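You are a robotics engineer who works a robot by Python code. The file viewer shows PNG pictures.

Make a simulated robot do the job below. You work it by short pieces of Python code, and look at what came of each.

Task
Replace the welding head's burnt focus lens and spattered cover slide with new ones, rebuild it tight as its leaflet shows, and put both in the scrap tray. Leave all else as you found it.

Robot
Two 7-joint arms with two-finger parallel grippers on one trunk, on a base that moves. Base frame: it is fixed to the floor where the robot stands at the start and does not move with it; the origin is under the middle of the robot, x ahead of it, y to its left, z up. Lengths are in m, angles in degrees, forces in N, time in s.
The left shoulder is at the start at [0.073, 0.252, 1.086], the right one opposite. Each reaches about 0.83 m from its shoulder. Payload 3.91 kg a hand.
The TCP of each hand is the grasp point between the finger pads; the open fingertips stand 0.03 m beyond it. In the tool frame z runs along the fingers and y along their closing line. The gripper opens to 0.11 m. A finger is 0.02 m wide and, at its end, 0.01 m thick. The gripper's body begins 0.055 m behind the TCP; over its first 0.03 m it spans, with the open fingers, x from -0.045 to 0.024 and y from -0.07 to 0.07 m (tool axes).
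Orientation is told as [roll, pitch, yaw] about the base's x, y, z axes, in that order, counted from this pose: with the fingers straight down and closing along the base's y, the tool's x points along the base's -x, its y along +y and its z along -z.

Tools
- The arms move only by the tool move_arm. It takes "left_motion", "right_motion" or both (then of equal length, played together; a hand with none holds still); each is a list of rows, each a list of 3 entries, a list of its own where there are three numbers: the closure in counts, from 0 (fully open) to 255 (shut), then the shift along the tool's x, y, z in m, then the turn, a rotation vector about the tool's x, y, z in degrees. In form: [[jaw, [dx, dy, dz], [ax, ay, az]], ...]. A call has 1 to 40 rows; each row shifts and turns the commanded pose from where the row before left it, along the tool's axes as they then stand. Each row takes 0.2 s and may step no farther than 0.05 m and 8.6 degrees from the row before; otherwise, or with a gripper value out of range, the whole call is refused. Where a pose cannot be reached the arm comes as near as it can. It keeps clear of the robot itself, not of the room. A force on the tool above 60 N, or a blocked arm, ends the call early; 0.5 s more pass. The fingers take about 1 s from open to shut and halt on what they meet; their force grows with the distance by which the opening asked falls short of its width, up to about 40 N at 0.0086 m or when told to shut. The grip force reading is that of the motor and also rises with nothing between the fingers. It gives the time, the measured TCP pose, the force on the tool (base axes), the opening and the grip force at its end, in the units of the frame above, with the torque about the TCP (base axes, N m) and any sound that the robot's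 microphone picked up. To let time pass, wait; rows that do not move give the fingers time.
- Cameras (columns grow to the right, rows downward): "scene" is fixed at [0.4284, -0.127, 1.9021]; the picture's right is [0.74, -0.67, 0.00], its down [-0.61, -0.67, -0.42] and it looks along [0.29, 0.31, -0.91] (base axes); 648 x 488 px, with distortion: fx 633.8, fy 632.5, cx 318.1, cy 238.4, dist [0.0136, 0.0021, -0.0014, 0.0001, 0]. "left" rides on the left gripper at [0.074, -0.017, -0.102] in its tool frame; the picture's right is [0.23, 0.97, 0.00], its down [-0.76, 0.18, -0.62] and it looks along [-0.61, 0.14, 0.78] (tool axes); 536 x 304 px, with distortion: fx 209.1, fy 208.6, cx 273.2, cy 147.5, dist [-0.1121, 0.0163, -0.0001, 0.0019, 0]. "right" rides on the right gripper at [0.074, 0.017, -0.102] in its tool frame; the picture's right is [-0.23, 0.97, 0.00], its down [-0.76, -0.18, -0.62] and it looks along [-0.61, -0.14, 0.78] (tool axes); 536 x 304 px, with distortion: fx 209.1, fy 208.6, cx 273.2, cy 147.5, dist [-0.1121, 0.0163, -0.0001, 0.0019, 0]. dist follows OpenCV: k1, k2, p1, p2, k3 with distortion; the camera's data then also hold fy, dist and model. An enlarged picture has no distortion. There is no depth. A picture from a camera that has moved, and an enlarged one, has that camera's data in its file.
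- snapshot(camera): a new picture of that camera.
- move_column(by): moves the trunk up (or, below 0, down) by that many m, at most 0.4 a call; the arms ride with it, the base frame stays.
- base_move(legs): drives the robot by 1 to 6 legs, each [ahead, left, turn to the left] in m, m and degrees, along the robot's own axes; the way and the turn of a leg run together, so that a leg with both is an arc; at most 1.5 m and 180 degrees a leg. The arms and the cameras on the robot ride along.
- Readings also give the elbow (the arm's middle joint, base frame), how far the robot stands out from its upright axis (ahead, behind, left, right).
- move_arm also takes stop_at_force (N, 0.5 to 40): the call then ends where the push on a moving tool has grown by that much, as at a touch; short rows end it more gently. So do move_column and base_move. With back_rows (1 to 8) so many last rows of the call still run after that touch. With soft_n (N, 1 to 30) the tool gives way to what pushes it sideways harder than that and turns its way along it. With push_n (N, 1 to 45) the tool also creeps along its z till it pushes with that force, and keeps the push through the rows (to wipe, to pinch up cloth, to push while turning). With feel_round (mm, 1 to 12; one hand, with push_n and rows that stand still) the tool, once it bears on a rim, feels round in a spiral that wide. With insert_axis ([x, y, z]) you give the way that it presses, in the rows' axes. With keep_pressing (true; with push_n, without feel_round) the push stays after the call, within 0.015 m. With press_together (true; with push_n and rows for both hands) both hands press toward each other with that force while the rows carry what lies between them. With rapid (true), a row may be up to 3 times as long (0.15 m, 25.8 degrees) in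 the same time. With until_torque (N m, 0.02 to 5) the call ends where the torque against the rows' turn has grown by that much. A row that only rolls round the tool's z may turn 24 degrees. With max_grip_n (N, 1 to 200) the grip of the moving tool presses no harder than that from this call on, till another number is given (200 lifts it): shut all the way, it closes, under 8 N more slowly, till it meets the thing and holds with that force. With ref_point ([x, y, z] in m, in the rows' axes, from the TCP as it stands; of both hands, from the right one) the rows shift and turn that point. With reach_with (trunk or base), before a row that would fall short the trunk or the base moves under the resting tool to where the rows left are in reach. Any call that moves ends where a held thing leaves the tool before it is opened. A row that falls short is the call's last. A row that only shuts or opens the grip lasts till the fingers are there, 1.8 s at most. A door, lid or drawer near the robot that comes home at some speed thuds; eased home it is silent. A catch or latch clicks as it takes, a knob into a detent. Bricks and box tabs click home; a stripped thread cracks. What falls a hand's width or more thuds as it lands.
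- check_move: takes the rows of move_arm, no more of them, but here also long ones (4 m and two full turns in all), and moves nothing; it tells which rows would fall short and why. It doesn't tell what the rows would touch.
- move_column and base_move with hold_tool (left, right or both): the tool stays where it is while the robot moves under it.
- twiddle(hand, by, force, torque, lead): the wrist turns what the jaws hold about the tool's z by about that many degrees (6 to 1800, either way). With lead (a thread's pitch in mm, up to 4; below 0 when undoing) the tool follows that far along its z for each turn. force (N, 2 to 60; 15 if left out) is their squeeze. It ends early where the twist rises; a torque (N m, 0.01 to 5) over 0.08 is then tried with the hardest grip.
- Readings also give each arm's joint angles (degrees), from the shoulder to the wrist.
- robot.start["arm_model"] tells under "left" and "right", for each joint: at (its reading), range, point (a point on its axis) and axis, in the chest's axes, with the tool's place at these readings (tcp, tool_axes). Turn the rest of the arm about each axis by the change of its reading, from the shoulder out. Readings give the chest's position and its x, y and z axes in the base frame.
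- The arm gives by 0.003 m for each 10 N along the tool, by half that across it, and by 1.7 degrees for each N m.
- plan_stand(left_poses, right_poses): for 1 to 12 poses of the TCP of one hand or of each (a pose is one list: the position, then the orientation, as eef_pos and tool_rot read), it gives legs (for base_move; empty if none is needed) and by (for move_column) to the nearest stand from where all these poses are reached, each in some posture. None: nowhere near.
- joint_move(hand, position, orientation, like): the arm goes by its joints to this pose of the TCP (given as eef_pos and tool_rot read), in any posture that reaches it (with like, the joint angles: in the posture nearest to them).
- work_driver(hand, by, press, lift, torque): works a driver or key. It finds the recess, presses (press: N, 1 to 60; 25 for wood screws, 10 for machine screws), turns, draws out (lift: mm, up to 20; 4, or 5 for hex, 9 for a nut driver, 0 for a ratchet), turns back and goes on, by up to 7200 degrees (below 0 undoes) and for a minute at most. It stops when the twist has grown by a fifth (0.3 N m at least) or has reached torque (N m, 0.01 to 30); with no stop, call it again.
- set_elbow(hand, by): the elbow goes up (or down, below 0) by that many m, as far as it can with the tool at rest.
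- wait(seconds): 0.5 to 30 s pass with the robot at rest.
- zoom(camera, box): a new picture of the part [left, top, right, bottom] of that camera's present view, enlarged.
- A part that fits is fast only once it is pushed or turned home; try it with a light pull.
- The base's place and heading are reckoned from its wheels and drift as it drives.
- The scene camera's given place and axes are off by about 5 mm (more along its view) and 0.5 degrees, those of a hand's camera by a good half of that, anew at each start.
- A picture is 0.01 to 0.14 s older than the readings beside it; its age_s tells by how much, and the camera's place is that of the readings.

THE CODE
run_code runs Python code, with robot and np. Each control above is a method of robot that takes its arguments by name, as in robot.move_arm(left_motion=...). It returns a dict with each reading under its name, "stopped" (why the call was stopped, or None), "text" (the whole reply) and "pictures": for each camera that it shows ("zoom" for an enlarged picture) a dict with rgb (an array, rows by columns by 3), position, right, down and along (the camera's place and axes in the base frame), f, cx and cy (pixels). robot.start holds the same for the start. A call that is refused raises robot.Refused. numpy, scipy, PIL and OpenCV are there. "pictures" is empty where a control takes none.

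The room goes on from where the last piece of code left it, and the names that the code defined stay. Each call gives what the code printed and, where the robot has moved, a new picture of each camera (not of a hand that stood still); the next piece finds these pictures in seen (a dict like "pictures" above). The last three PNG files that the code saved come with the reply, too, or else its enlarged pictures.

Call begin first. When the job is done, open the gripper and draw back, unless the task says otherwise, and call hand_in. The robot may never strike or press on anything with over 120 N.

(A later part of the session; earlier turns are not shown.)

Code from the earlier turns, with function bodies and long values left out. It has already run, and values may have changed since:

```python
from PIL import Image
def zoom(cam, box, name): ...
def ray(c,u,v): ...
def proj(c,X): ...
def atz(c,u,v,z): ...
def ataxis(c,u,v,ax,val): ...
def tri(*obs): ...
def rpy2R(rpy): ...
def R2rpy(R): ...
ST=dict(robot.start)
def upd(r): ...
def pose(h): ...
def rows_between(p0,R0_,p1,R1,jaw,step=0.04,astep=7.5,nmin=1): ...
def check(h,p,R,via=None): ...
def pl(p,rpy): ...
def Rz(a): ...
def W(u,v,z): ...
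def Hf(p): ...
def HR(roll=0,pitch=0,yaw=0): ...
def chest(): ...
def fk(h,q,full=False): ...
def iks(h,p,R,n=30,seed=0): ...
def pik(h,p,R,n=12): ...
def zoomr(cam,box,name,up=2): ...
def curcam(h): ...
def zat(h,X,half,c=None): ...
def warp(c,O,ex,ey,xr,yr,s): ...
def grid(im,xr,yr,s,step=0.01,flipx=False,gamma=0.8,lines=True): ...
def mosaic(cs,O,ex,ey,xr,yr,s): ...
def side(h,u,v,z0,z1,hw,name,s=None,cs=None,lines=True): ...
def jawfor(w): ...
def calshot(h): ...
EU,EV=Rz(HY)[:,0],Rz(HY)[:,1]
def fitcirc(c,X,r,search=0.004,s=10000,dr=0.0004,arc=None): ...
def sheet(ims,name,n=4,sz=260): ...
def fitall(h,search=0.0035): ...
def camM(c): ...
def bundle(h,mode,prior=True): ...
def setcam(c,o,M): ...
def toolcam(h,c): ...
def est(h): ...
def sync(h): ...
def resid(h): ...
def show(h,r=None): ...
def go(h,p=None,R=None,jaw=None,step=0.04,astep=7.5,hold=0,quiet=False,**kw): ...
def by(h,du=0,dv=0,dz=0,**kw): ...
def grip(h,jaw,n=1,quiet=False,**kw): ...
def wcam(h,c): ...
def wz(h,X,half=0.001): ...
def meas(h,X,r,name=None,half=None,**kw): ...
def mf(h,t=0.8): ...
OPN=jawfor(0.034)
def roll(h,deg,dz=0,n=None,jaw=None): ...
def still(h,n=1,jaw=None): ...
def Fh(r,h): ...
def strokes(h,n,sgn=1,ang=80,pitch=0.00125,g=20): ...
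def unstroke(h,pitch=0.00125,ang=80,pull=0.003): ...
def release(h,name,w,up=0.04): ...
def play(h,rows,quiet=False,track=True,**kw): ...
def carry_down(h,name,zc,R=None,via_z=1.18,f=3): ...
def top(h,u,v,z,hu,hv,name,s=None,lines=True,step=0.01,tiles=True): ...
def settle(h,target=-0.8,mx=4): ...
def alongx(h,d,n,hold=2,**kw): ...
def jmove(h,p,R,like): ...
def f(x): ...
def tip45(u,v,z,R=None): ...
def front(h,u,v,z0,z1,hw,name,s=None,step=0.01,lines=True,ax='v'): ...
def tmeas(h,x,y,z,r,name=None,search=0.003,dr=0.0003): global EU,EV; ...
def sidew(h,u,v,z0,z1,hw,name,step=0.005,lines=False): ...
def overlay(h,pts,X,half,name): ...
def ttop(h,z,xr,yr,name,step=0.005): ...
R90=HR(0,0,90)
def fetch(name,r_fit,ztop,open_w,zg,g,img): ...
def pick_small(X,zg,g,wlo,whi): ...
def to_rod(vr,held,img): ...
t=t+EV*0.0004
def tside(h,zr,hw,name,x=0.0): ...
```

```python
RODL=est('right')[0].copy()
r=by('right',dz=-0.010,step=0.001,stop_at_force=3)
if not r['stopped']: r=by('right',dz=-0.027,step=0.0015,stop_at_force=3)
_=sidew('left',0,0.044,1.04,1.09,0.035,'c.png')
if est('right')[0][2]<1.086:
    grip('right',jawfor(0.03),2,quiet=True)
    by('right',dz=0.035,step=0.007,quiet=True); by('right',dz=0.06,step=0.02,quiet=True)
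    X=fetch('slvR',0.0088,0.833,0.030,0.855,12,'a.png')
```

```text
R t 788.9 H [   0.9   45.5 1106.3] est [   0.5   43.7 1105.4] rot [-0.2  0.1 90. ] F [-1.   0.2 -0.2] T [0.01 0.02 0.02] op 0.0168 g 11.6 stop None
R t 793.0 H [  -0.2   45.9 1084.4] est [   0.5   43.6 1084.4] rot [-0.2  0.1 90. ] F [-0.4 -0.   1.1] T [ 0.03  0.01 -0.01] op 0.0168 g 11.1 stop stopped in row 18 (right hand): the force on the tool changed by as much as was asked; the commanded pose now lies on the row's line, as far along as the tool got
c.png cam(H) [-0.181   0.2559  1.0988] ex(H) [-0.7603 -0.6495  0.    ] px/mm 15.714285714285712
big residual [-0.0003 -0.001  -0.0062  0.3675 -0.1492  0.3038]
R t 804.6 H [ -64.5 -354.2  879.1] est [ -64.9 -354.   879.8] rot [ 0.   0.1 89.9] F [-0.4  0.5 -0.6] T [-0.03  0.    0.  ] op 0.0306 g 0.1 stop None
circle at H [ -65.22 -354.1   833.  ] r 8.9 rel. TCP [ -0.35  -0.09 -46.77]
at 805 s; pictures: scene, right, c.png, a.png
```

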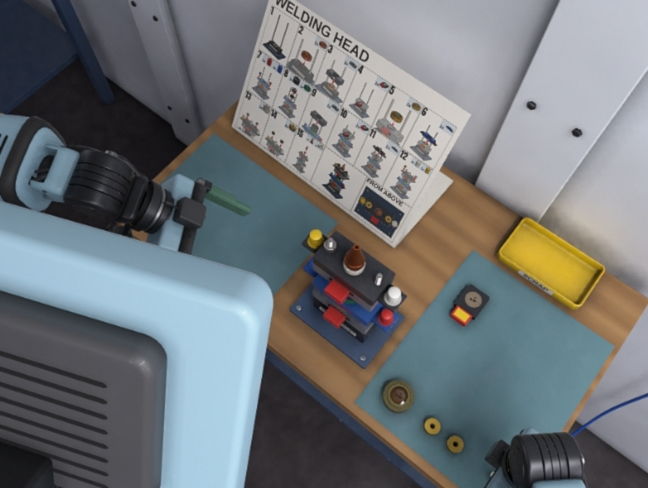

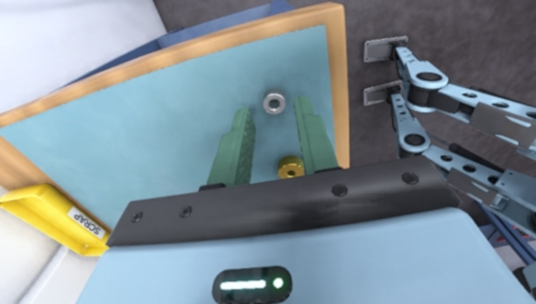

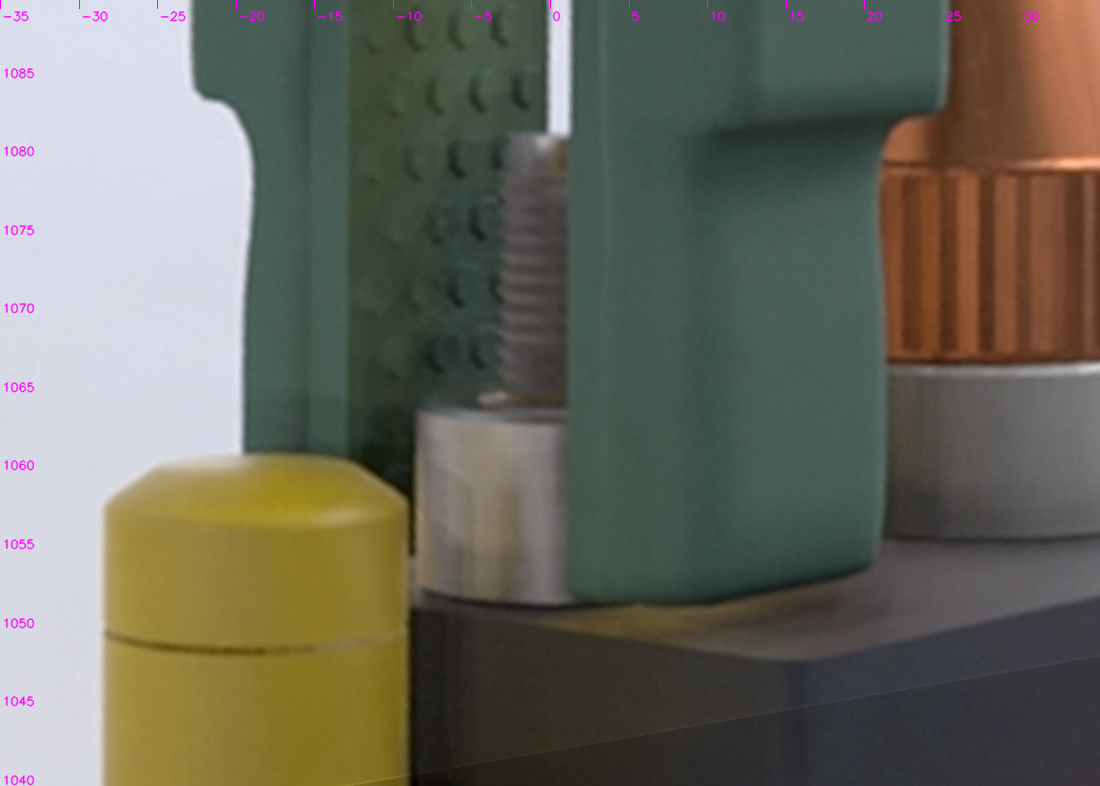

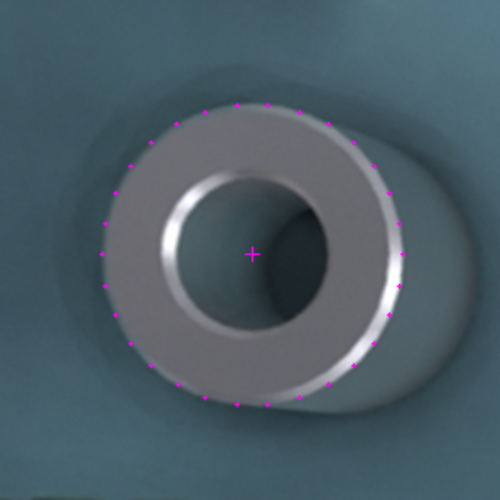

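```python
pick_small(X,0.855,12,0.0155,0.019)
def to_rod(vr,zh):
    go('right',W(-0.06,-0.25,1.05),R90,step=0.03,quiet=True)
    go('right',W(-0.03,-0.15,1.17),R90,step=0.03,quiet=True)
    go('right',W(0.0005,vr,1.17),R90,step=0.02,quiet=True)
    go('right',W(0.0005,vr,1.145),R90,step=0.01,quiet=True)
    go('right',W(0.0005,vr,1.128),R90,step=0.005,quiet=True)
    go('right',W(0.0005,vr,zh),R90,step=0.003,hold=3)
    _=sidew('left',0,vr,1.065,1.105,0.03,'a.png')
    tside('right',(0.0,0.085),0.025,'b.png')
to_rod(-0.0442,1.118)
```

```text
R t 806.9 H [ -66.2 -354.   855.2] est [ -65.4 -354.1  855. ] rot [ 0.   0.1 89.9] F [ 0.1 -0.9 -0.4] T [0.03 0.02 0.  ] op 0.0306 g 0.1 stop None
R t 808.5 H [ -66.4 -354.2  855.2] est [ -65.4 -354.1  855. ] rot [ 0.   0.1 89.9] F [ 0.   0.1 -0.6] T [ 0.03 -0.03  0.  ] op 0.0165 g 10.9 stop None
R t 819.5 H [   1.1  -43.6 1118.1] est [   0.5  -43.9 1118.1] rot [ 0.   0.1 89.9] F [-0.2 -0.4 -0.2] T [ 0.02 -0.    0.02] op 0.0165 g 11.0 stop None
a.png cam(H) [-0.181   0.2559  1.0988] ex(H) [-0.8563 -0.5165  0.    ] px/mm 18.333333333333336
b.png px/mm 9.411764705882353 right=+y up=+z(tool)
at 820 s; pictures: scene, right, a.png, b.png
```

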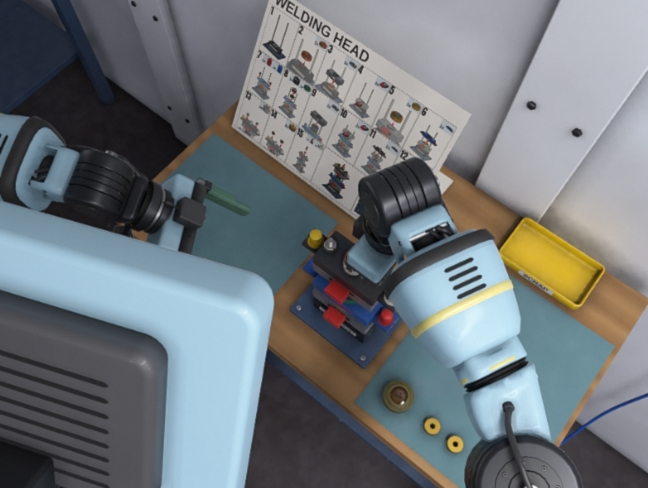

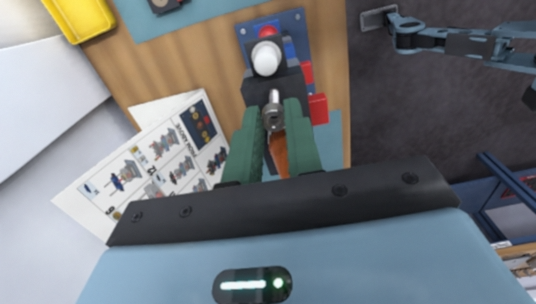

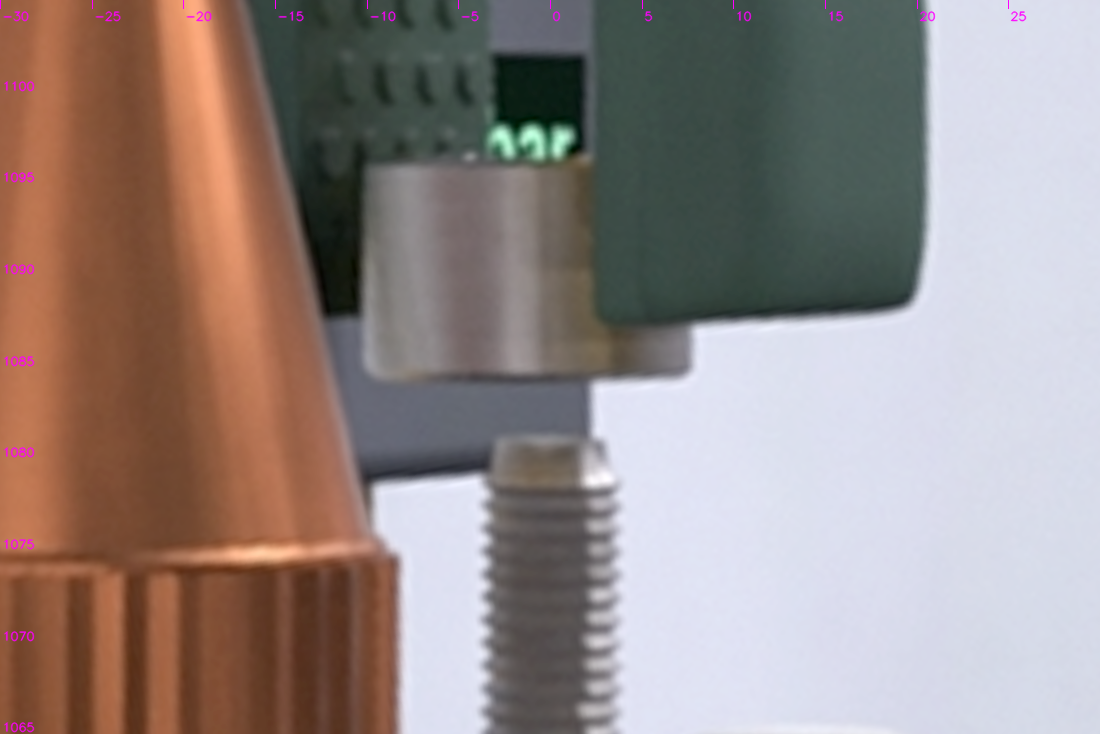

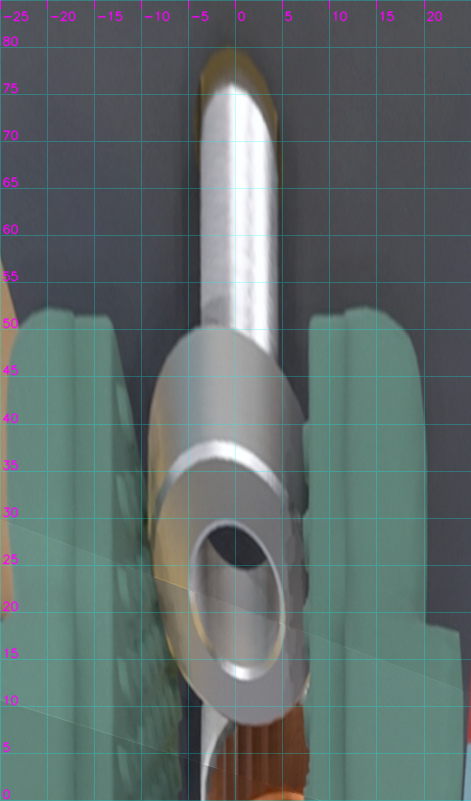

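```python
by('right',du=-0.0006,dv=-0.0015,dz=-0.0015,step=0.002,hold=3)
_=sidew('left',0,-0.0442,1.065,1.105,0.03,'a.png')
RODR=est('right')[0].copy()
r=by('right',dz=-0.009,step=0.001,stop_at_force=3)
if not r['stopped']: r=by('right',dz=-0.027,step=0.0015,stop_at_force=3)
if est('right')[0][2]<1.088:
    grip('right',jawfor(0.03),2,quiet=True)
    by('right',dz=0.035,step=0.007,quiet=True); by('right',dz=0.05,step=0.02,quiet=True)
    _=sidew('left',0,0,1.03,1.10,0.07,'c.png',step=0.01)
    X=fetch('nutL',0.0127,0.835,0.040,0.854,20,'b.png')
```

```text
R t 820.6 H [   0.6  -45.7 1116.7] est [   0.2  -45.3 1116.6] rot [ 0.   0.1 89.9] F [-0.9 -0.5  0.1] T [-0.04 -0.04  0.01] op 0.0165 g 10.8 stop None
a.png cam(H) [-0.181   0.2559  1.0988] ex(H) [-0.8563 -0.5165  0.    ] px/mm 18.333333333333336
R t 822.7 H [   1.2  -45.6 1106.8] est [   0.2  -45.1 1107.5] rot [ 0.   0.1 89.9] F [0.2 0.8 0.1] T [ 0.01 -0.03  0.01] op 0.0165 g 10.7 stop None
R t 826.7 H [   0.3  -45.3 1084. ] est [   0.2  -45.  1084. ] rot [ 0.   0.1 89.9] F [-0.3 -1.1 -0.4] T [-0.01 -0.01  0.01] op 0.0165 g 10.8 stop stopped in row 17 (right hand): the force on the tool changed by as much as was asked; the commanded pose now lies on the row's line, as far along as the tool got
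c.png cam(H) [-0.181   0.2559  1.0988] ex(H) [-0.8164 -0.5775  0.    ] px/mm 7.857142857142856
R t 837.4 H [ -67.1 -231.   879. ] est [ -65.3 -230.   879.9] rot [ 0.1  0.  89.8] F [-0.2 -0.1 -0.4] T [-0.01 -0.02  0.03] op 0.0398 g 0.2 stop None
circle at H [ -64.25 -229.45  835.  ] r 12.85 rel. TCP [  1.     0.53 -44.91]
at 837 s; pictures: scene, right, a.png, c.png, b.png
```

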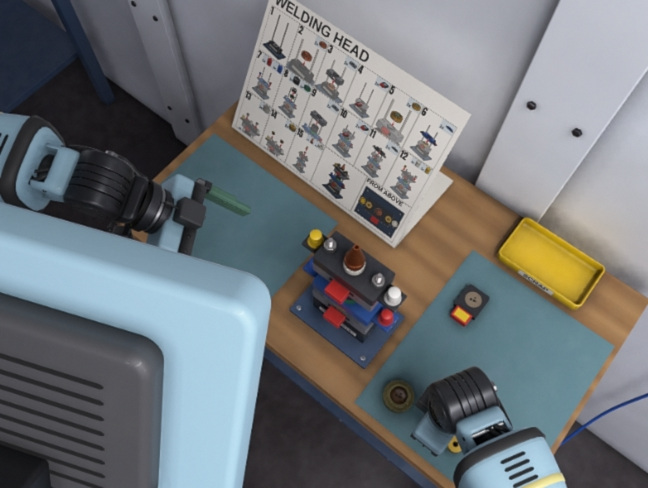

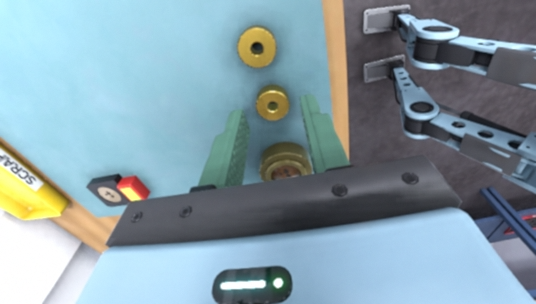

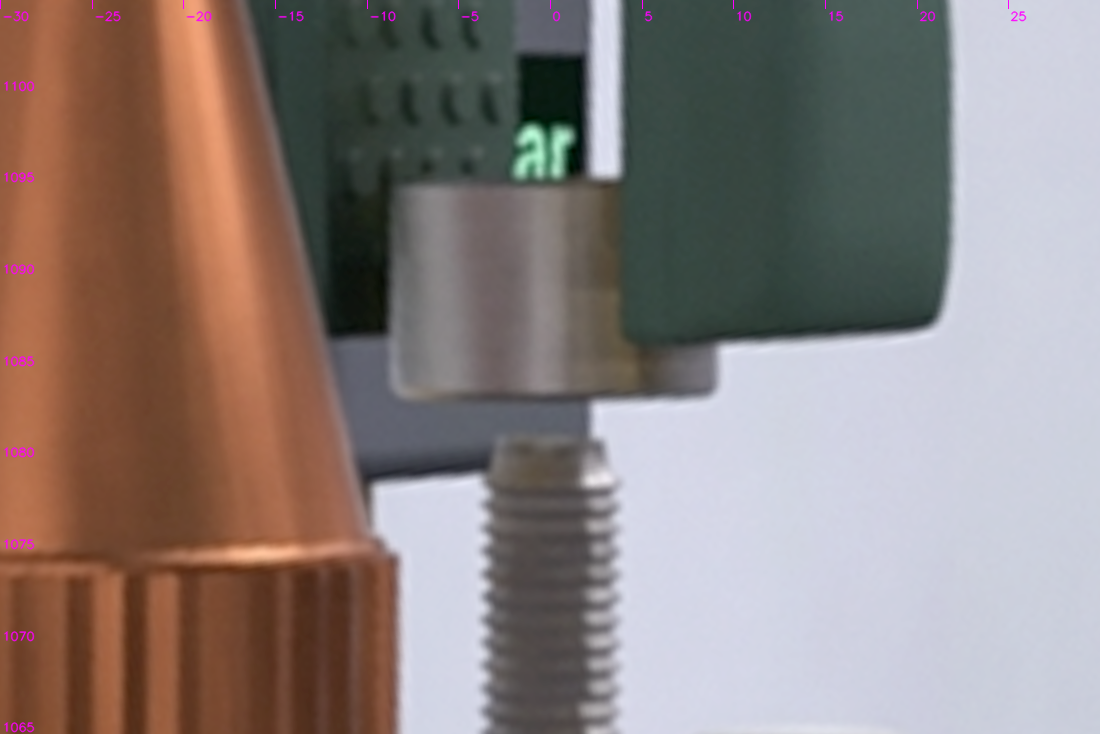

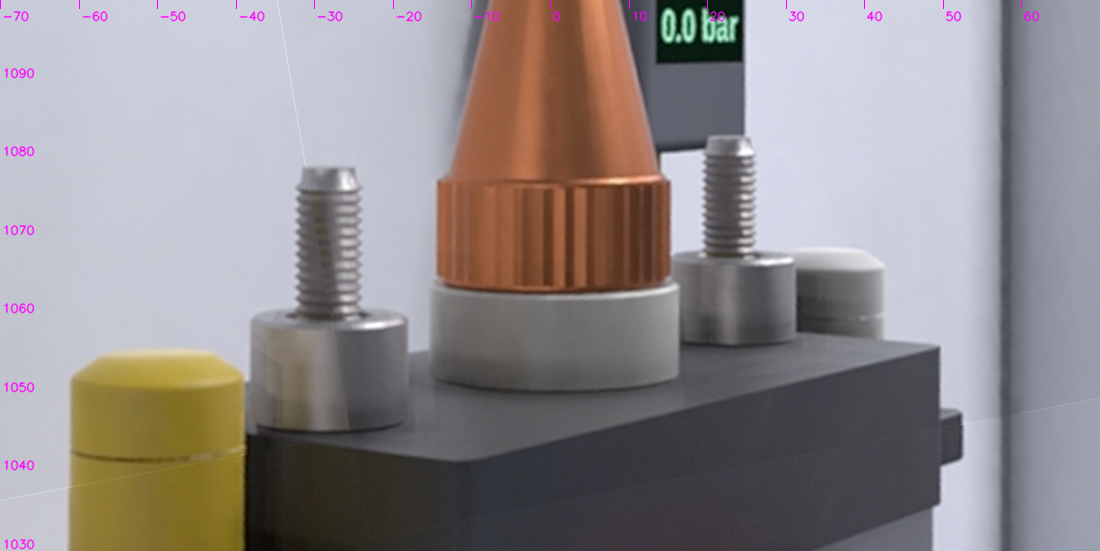

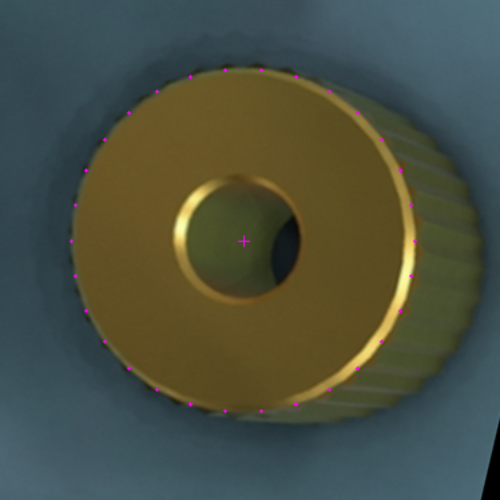

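```python
pick_small(X,0.8545,20,0.024,0.028)
HN,_=tmeas('right',0,0,0.0195,0.0127,'c.png')
to_rod(0.0438,1.118)
```

```text
R t 839.6 H [ -64.5 -230.   854.8] est [ -64.3 -229.3  854.6] rot [ 0.2  0.1 89.8] F [-0.2 -0.2 -1. ] T [ 0.01 -0.    0.02] op 0.0398 g 0.0 stop None
R t 841.0 H [ -64.8 -231.   855.2] est [ -64.3 -229.3  854.6] rot [ 0.2  0.1 89.8] F [-0.  -0.2  0.4] T [-0.02 -0.02  0.01] op 0.0264 g 18.5 stop None
tool-frame circle [ 0.57  0.1  19.5 ] r 12.35
R t 852.0 H [   0.9   43.9 1118.5] est [   0.7   44.  1118.2] rot [-0.1 -0.1 90. ] F [-0.2 -0.3 -0.5] T [0.   0.01 0.04] op 0.0264 g 18.2 stop None
a.png cam(H) [-0.181   0.2559  1.0988] ex(H) [-0.7606 -0.6492  0.    ] px/mm 18.333333333333336
b.png px/mm 9.411764705882353 right=+y up=+z(tool)
at 852 s; pictures: scene, right, c.png, a.png, b.png
```

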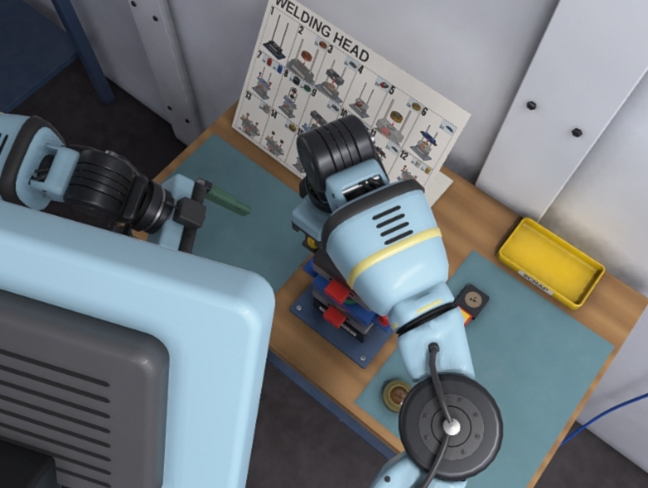

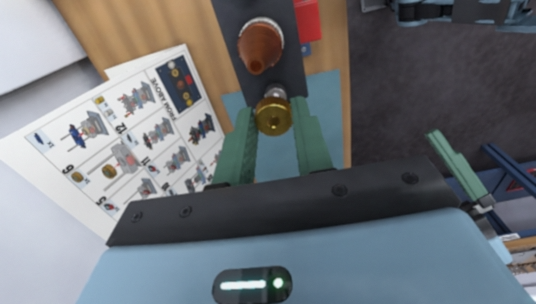

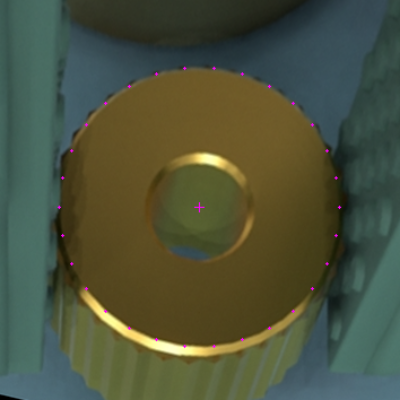

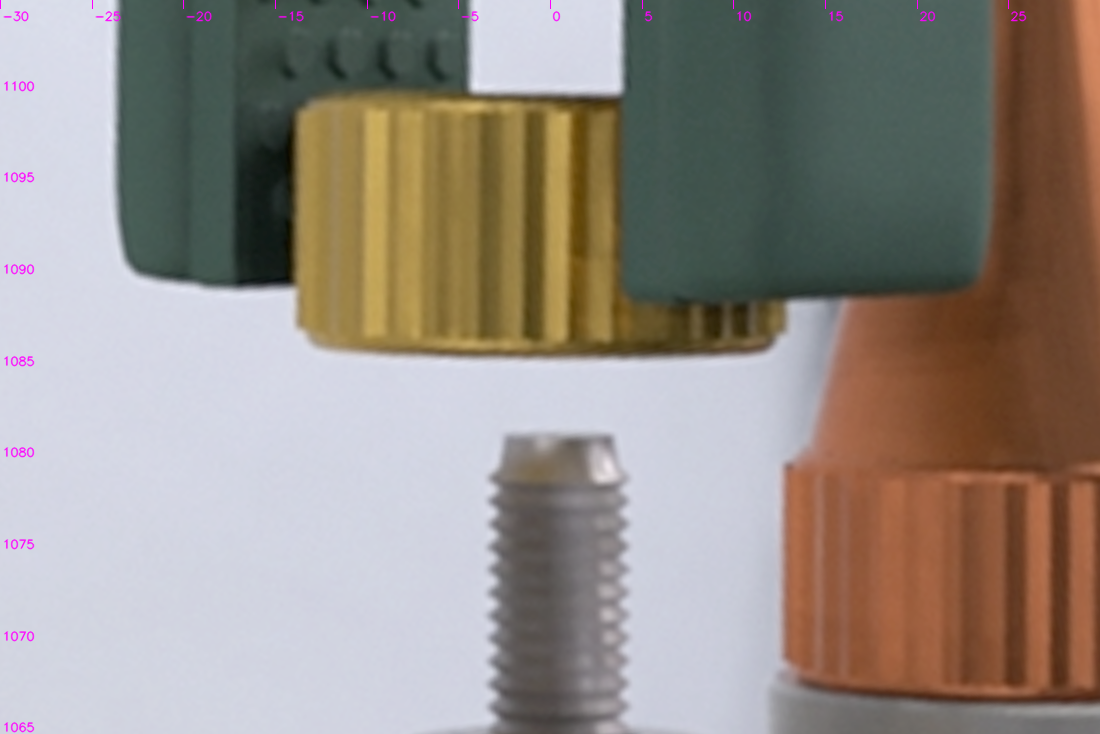

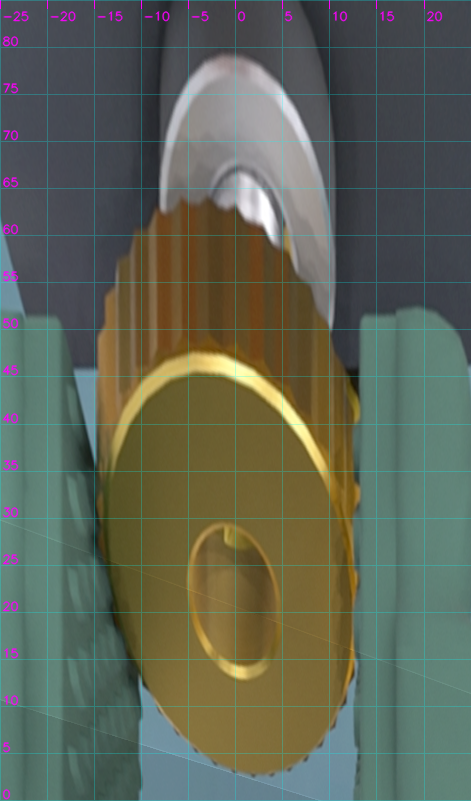

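```python
by('right',du=-0.001,dv=0.0,dz=-0.0025,step=0.002,hold=3)
_=sidew('left',0,0.0438,1.065,1.105,0.03,'a.png')
r=by('right',dz=-0.020,step=0.001,stop_at_force=3)
_=sidew('left',0,0.0438,1.055,1.095,0.03,'b.png')
```

```text
R t 853.1 H [  -0.7   44.2 1115.4] est [  -0.3   44.1 1115.6] rot [-0.1 -0.1 90. ] F [ 0.3 -0.5 -0.4] T [-0.03  0.03 -0.02] op 0.0264 g 17.3 stop None
a.png cam(H) [-0.181   0.2559  1.0988] ex(H) [-0.7606 -0.6492  0.    ] px/mm 18.333333333333336
R t 857.0 H [  -0.7   44.2 1102.5] est [  -0.3   44.1 1102.5] rot [-0.1  0.  90. ] F [ 0.8 -0.  -0.1] T [ 0.    0.03 -0.01] op 0.0264 g 17.9 stop stopped in row 17 (right hand): the force on the tool changed by as much as was asked; the commanded pose now lies on the row's line, as far along as the tool got
b.png cam(H) [-0.181   0.2559  1.0988] ex(H) [-0.7606 -0.6492  0.    ] px/mm 18.333333333333336
at 857 s; pictures: scene, right, a.png, b.png
```

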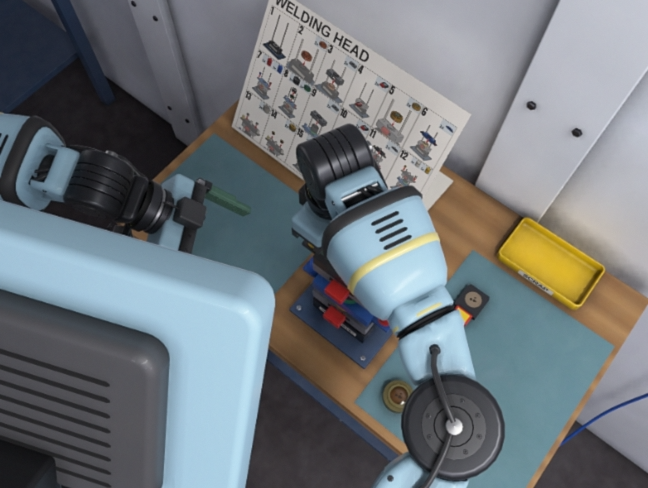

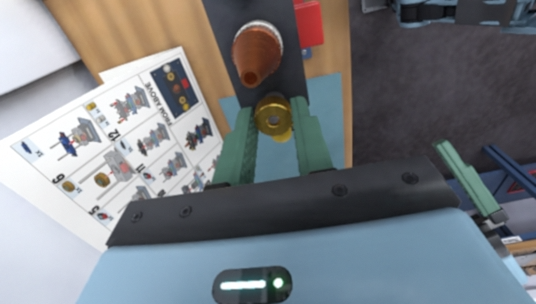

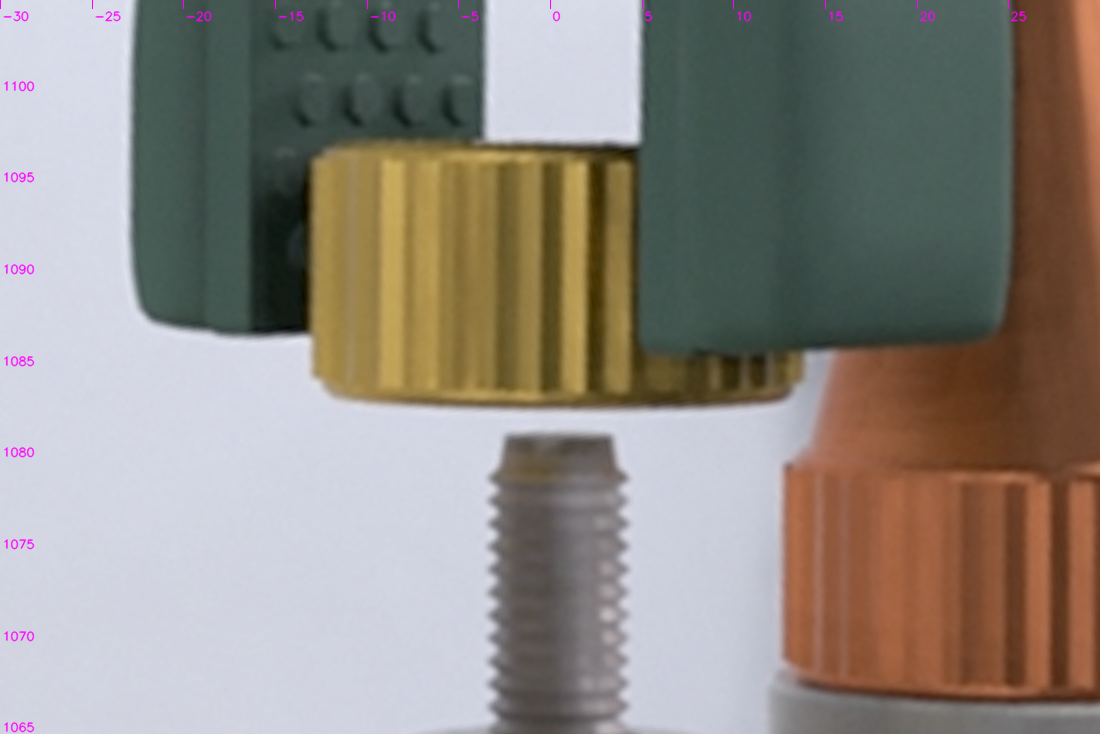

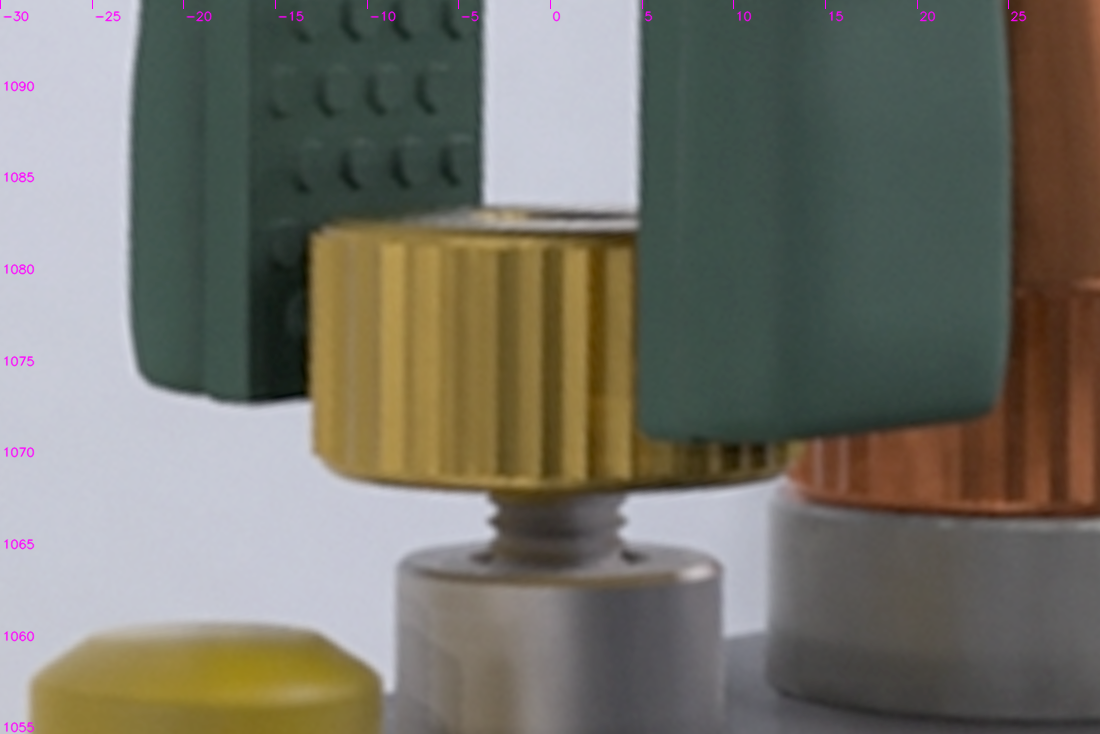

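```python
def instroke(h,ang=80,press=0.001,g=20,back=80,pitch=0.00125,**kw):
    rows=still(h,1,255)+([[255,[0,0,press],[0,0,0]]] if press else [])+roll(h,-ang,-pitch*ang/360,jaw=255)+still(h,2,255)
    r=play(h,rows,quiet=True,track=False,max_grip_n=g,**kw)
    T=r[h+'_ft_torque'][2]
    s='F %s T %.2f op %.4f %s'%(np.round(Fh(r,h),1),T,r[h+'_opening'],r['stopped'] or '')
    if r['stopped']: print(s); return T,True
    r=play(h,still(h,1,OPN)+([[OPN,[0,0,-press],[0,0,0]]] if press else [])+roll(h,back,jaw=OPN),quiet=True)
    print(s,np.round(Hf(est(h)[0])*1000,1),r['stopped'] or ''); return T,bool(r['stopped'])
instroke('right',ang=40,press=0.0012)
by('right',dz=-0.001,quiet=True)
for i in range(5):
    T,st=instroke('right',press=0.001)
    if st or T>0.15: break
_=sidew('left',0,0.0438,1.055,1.095,0.03,'b.png'); print(ST['right_joint angles'])
```

```text
F [ 0.2 -0.2  2.5] T 0.00 op 0.0264  [  -0.1   44.1 1102. ] 
F [-0.5 -0.6  2.7] T 0.05 op 0.0256  [  -0.1   44.  1100.5] 
F [ 0.8 -0.5  2.1] T 0.05 op 0.0266  [  -0.3   44.  1100.2] 
F [ 0.6 -0.2  3.5] T 0.01 op 0.0259  [  -0.2   43.8 1099.9] 
F [ 0.7 -0.1  3. ] T 0.04 op 0.0255  [  -0.    43.9 1099.7] 
F [ 0.6 -0.5  2.8] T 0.03 op 0.0262  [   0.1   44.  1099.1] 
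b.png cam(H) [-0.181   0.2559  1.0988] ex(H) [-0.7606 -0.6492  0.    ] px/mm 18.333333333333336
[121.0, 0.6, -86.6, 65.8, 97.9, -97.0, -64.2]
at 882 s; pictures: scene, right, b.png
```

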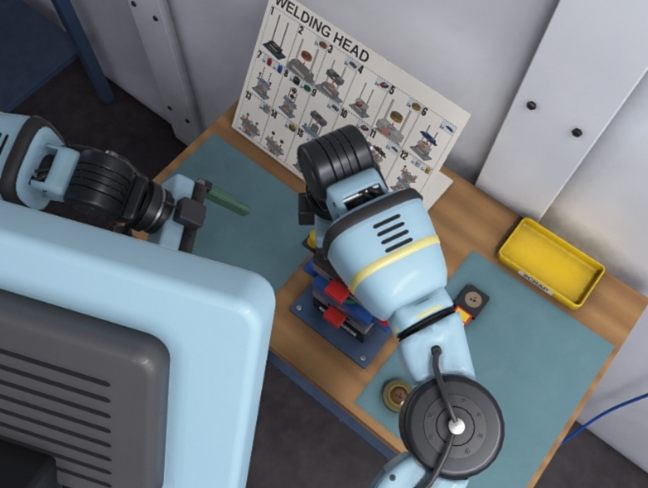

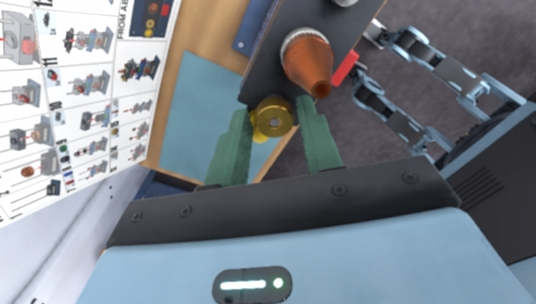

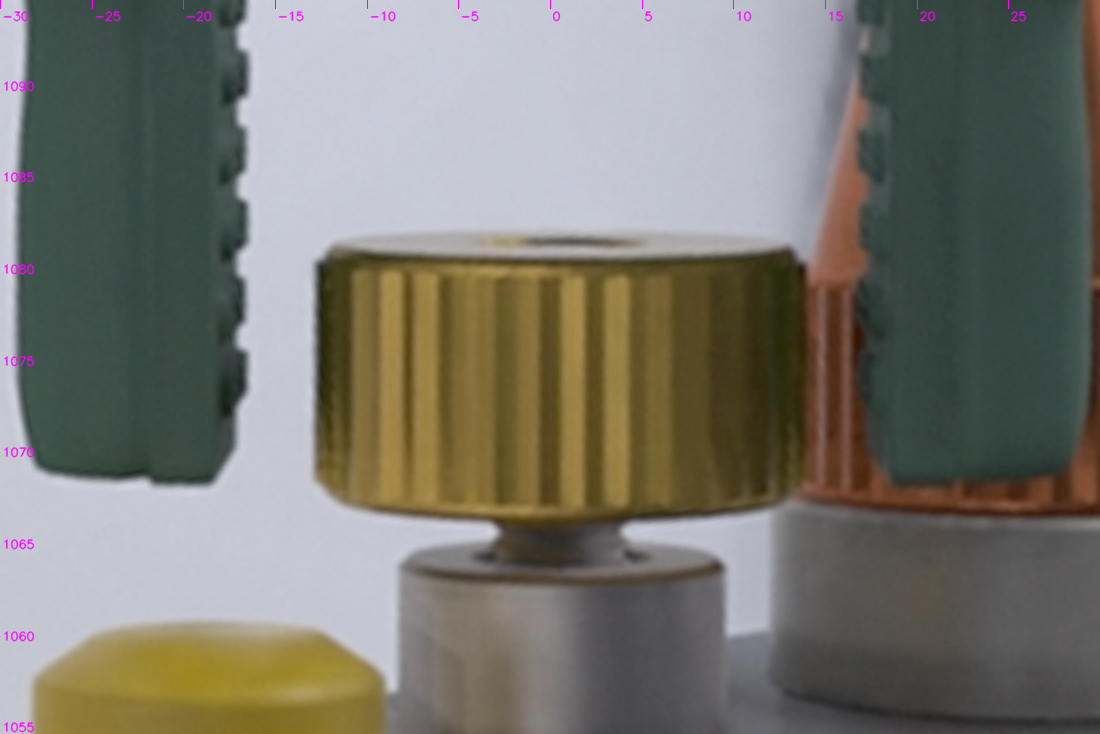

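```python
for i in range(14):
    T,st=instroke('right',press=0)
    if st or T>0.12: break
print(i)
_=sidew('left',0,0.0438,1.055,1.095,0.03,'b.png'); print(ST['right_joint angles'])
```

```text
F [-0.2 -0.2  1. ] T -0.03 op 0.0261  [   0.2   43.9 1098.7] 
F [-0.1 -0.5  0.1] T -0.01 op 0.0259  [   0.2   43.9 1098.5] 
F [ 0.1 -0.2  0.6] T -0.03 op 0.0262  [   0.2   43.9 1098. ] 
F [-2.7 -2.  -0.2] T 0.02 op 0.0264  [   0.4   44.2 1097.5] 
F [ 0.1 -0.3 -0.2] T 0.02 op 0.0257  [   0.5   44.1 1097.2] 
F [-0.2 -0.1  0.6] T 0.03 op 0.0262  [   0.6   44.  1096.8] 
F [-2.5 -2.4  2.4] T 0.05 op 0.0260  [   0.5   44.  1096.4] 
F [-0.2  0.2  0.4] T 0.03 op 0.0255  [   0.3   44.  1096.2] 
F [-0.7 -0.8  2.9] T 0.03 op 0.0262  [   0.3   43.9 1095.7] 
F [-0.4 -0.8  0.7] T 0.00 op 0.0262  [   0.3   43.9 1095. ] 
F [-0.6 -0.3 -0.1] T -0.04 op 0.0257  [   0.3   44.  1094.5] 
F [-0.4 -1.4  0.4] T 0.06 op 0.0259  [   0.3   43.8 1094.1] 
F [-0.  -0.2  1.1] T 0.03 op 0.0262  [   0.2   44.  1093.6] 
F [-0.2 -0.   0.2] T 0.05 op 0.0254  [   0.1   44.2 1093.1] 
13
b.png cam(H) [-0.181   0.2559  1.0988] ex(H) [-0.7606 -0.6492  0.    ] px/mm 18.333333333333336
[120.7, 0.6, -86.6, 66.0, 97.4, -96.8, -63.9]
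at 934 s; pictures: scene, right, b.png
```

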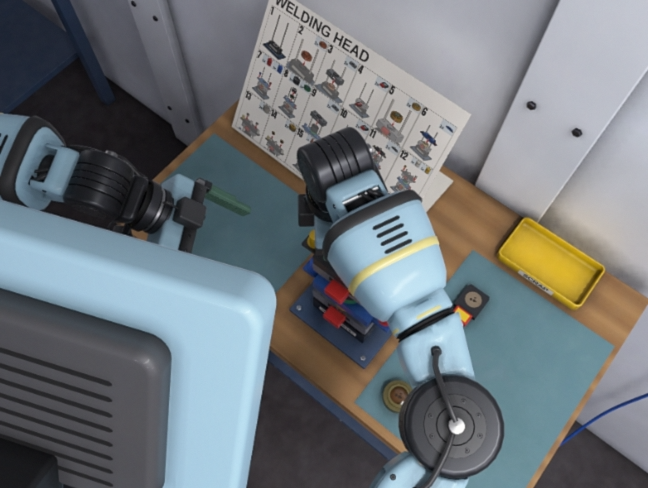

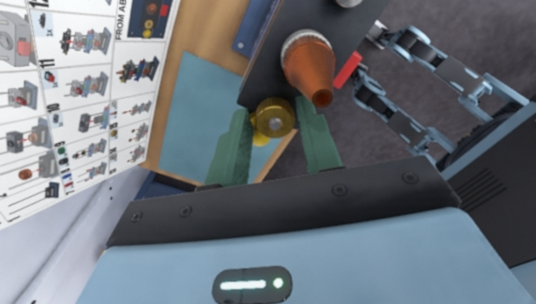

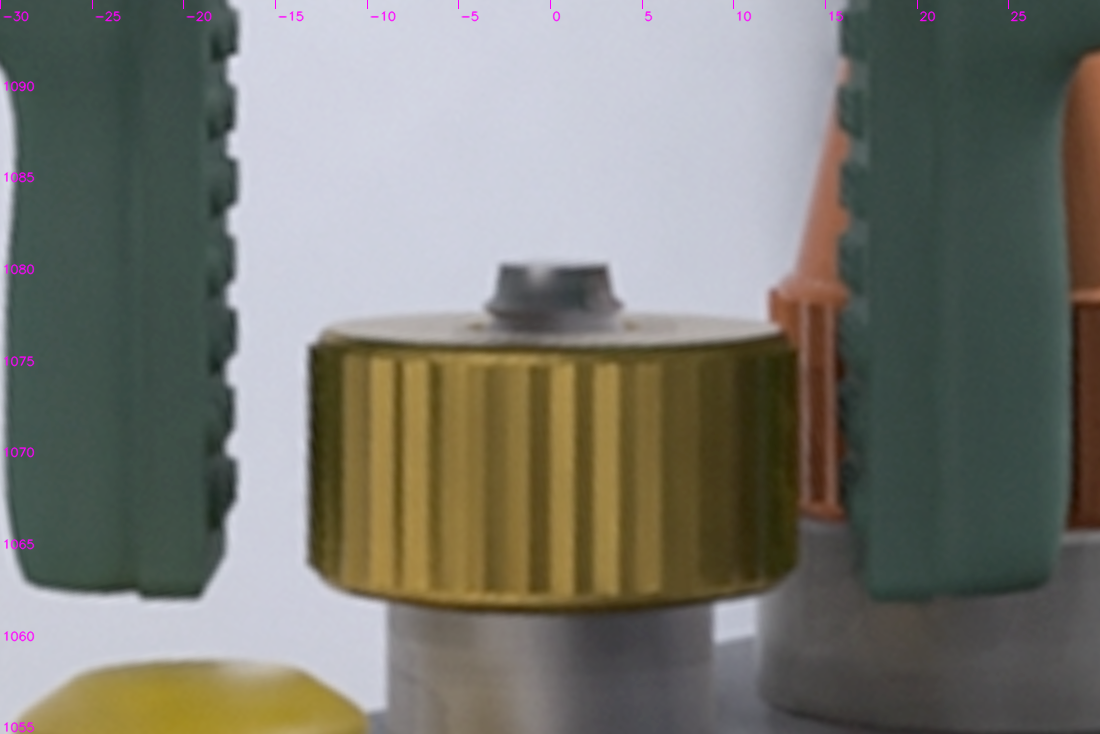

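```python
by('right',dz=0.002,quiet=True)
_=sidew('left',0,0,0.94,1.09,0.085,'a.png',step=0.01)
```

```text
a.png cam(H) [-0.181   0.2559  1.0988] ex(H) [-0.8164 -0.5775  0.    ] px/mm 5.333333333333329
at 935 s; pictures: scene, a.png
```

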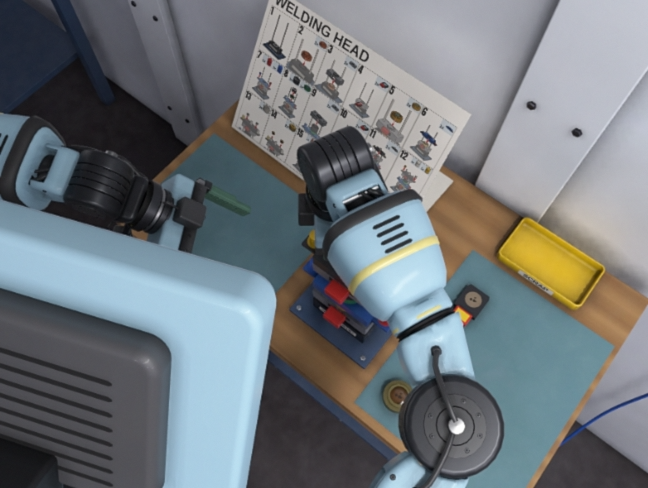

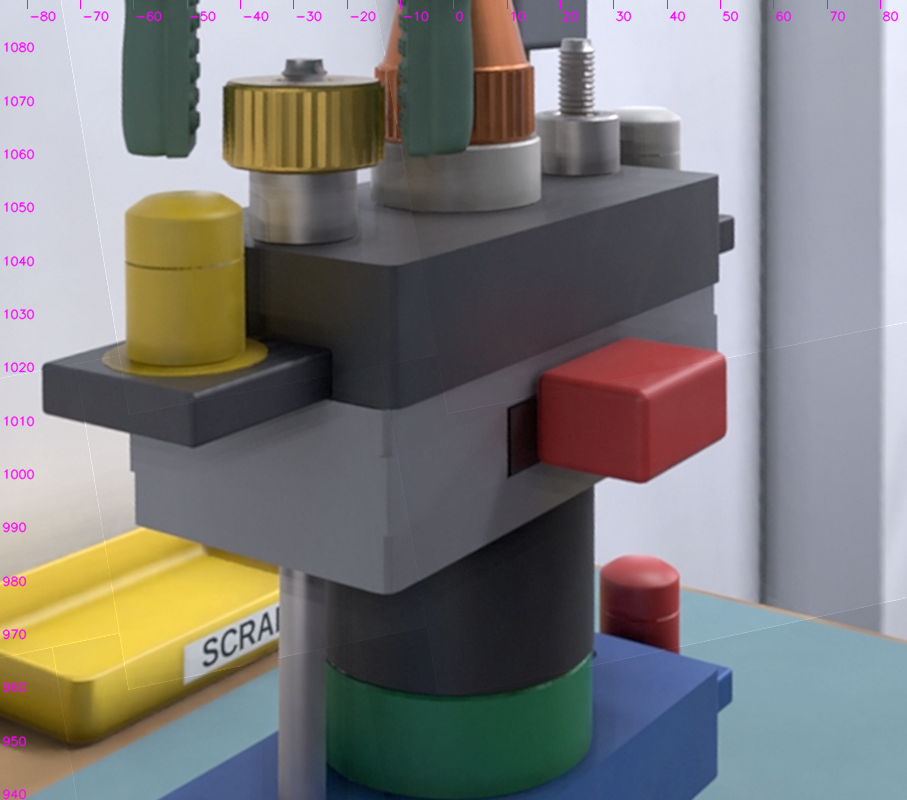

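```python
play('right',roll('right',-80,jaw=OPN))
for k in range(2):
    strokes('right',2)
    _=sidew('left',0,0.0438,1.055,1.095,0.03,'b%d.png'%k)
```

```text
R t 936.3 H [   0.2   44.2 1094.6] est [   0.1   44.4 1094.7] rot [ 0.  -0.4 49.8] F [-0.1  0.5  0. ] T [ 0.    0.   -0.05] op 0.0337 g 0.0 stop None
F [0.1 0.1 0.6] T 0.01 op 0.0255 [  -0.    44.5 1094.9]
F [-2.4  1.  -0.3] T -0.02 op 0.0262 [  -0.1   44.4 1095.3]
b0.png cam(H) [-0.181   0.2559  1.0988] ex(H) [-0.7606 -0.6492  0.    ] px/mm 18.333333333333336
F [-1.3  0.9  0.2] T 0.02 op 0.0264 [  -0.2   44.3 1095.7]
F [-0.3 -0.  -0.1] T 0.06 op 0.0252 [  -0.2   44.3 1096.3]
b1.png cam(H) [-0.181   0.2559  1.0988] ex(H) [-0.7606 -0.6492  0.    ] px/mm 18.333333333333336
at 952 s; pictures: scene, right, b0.png, b1.png
```

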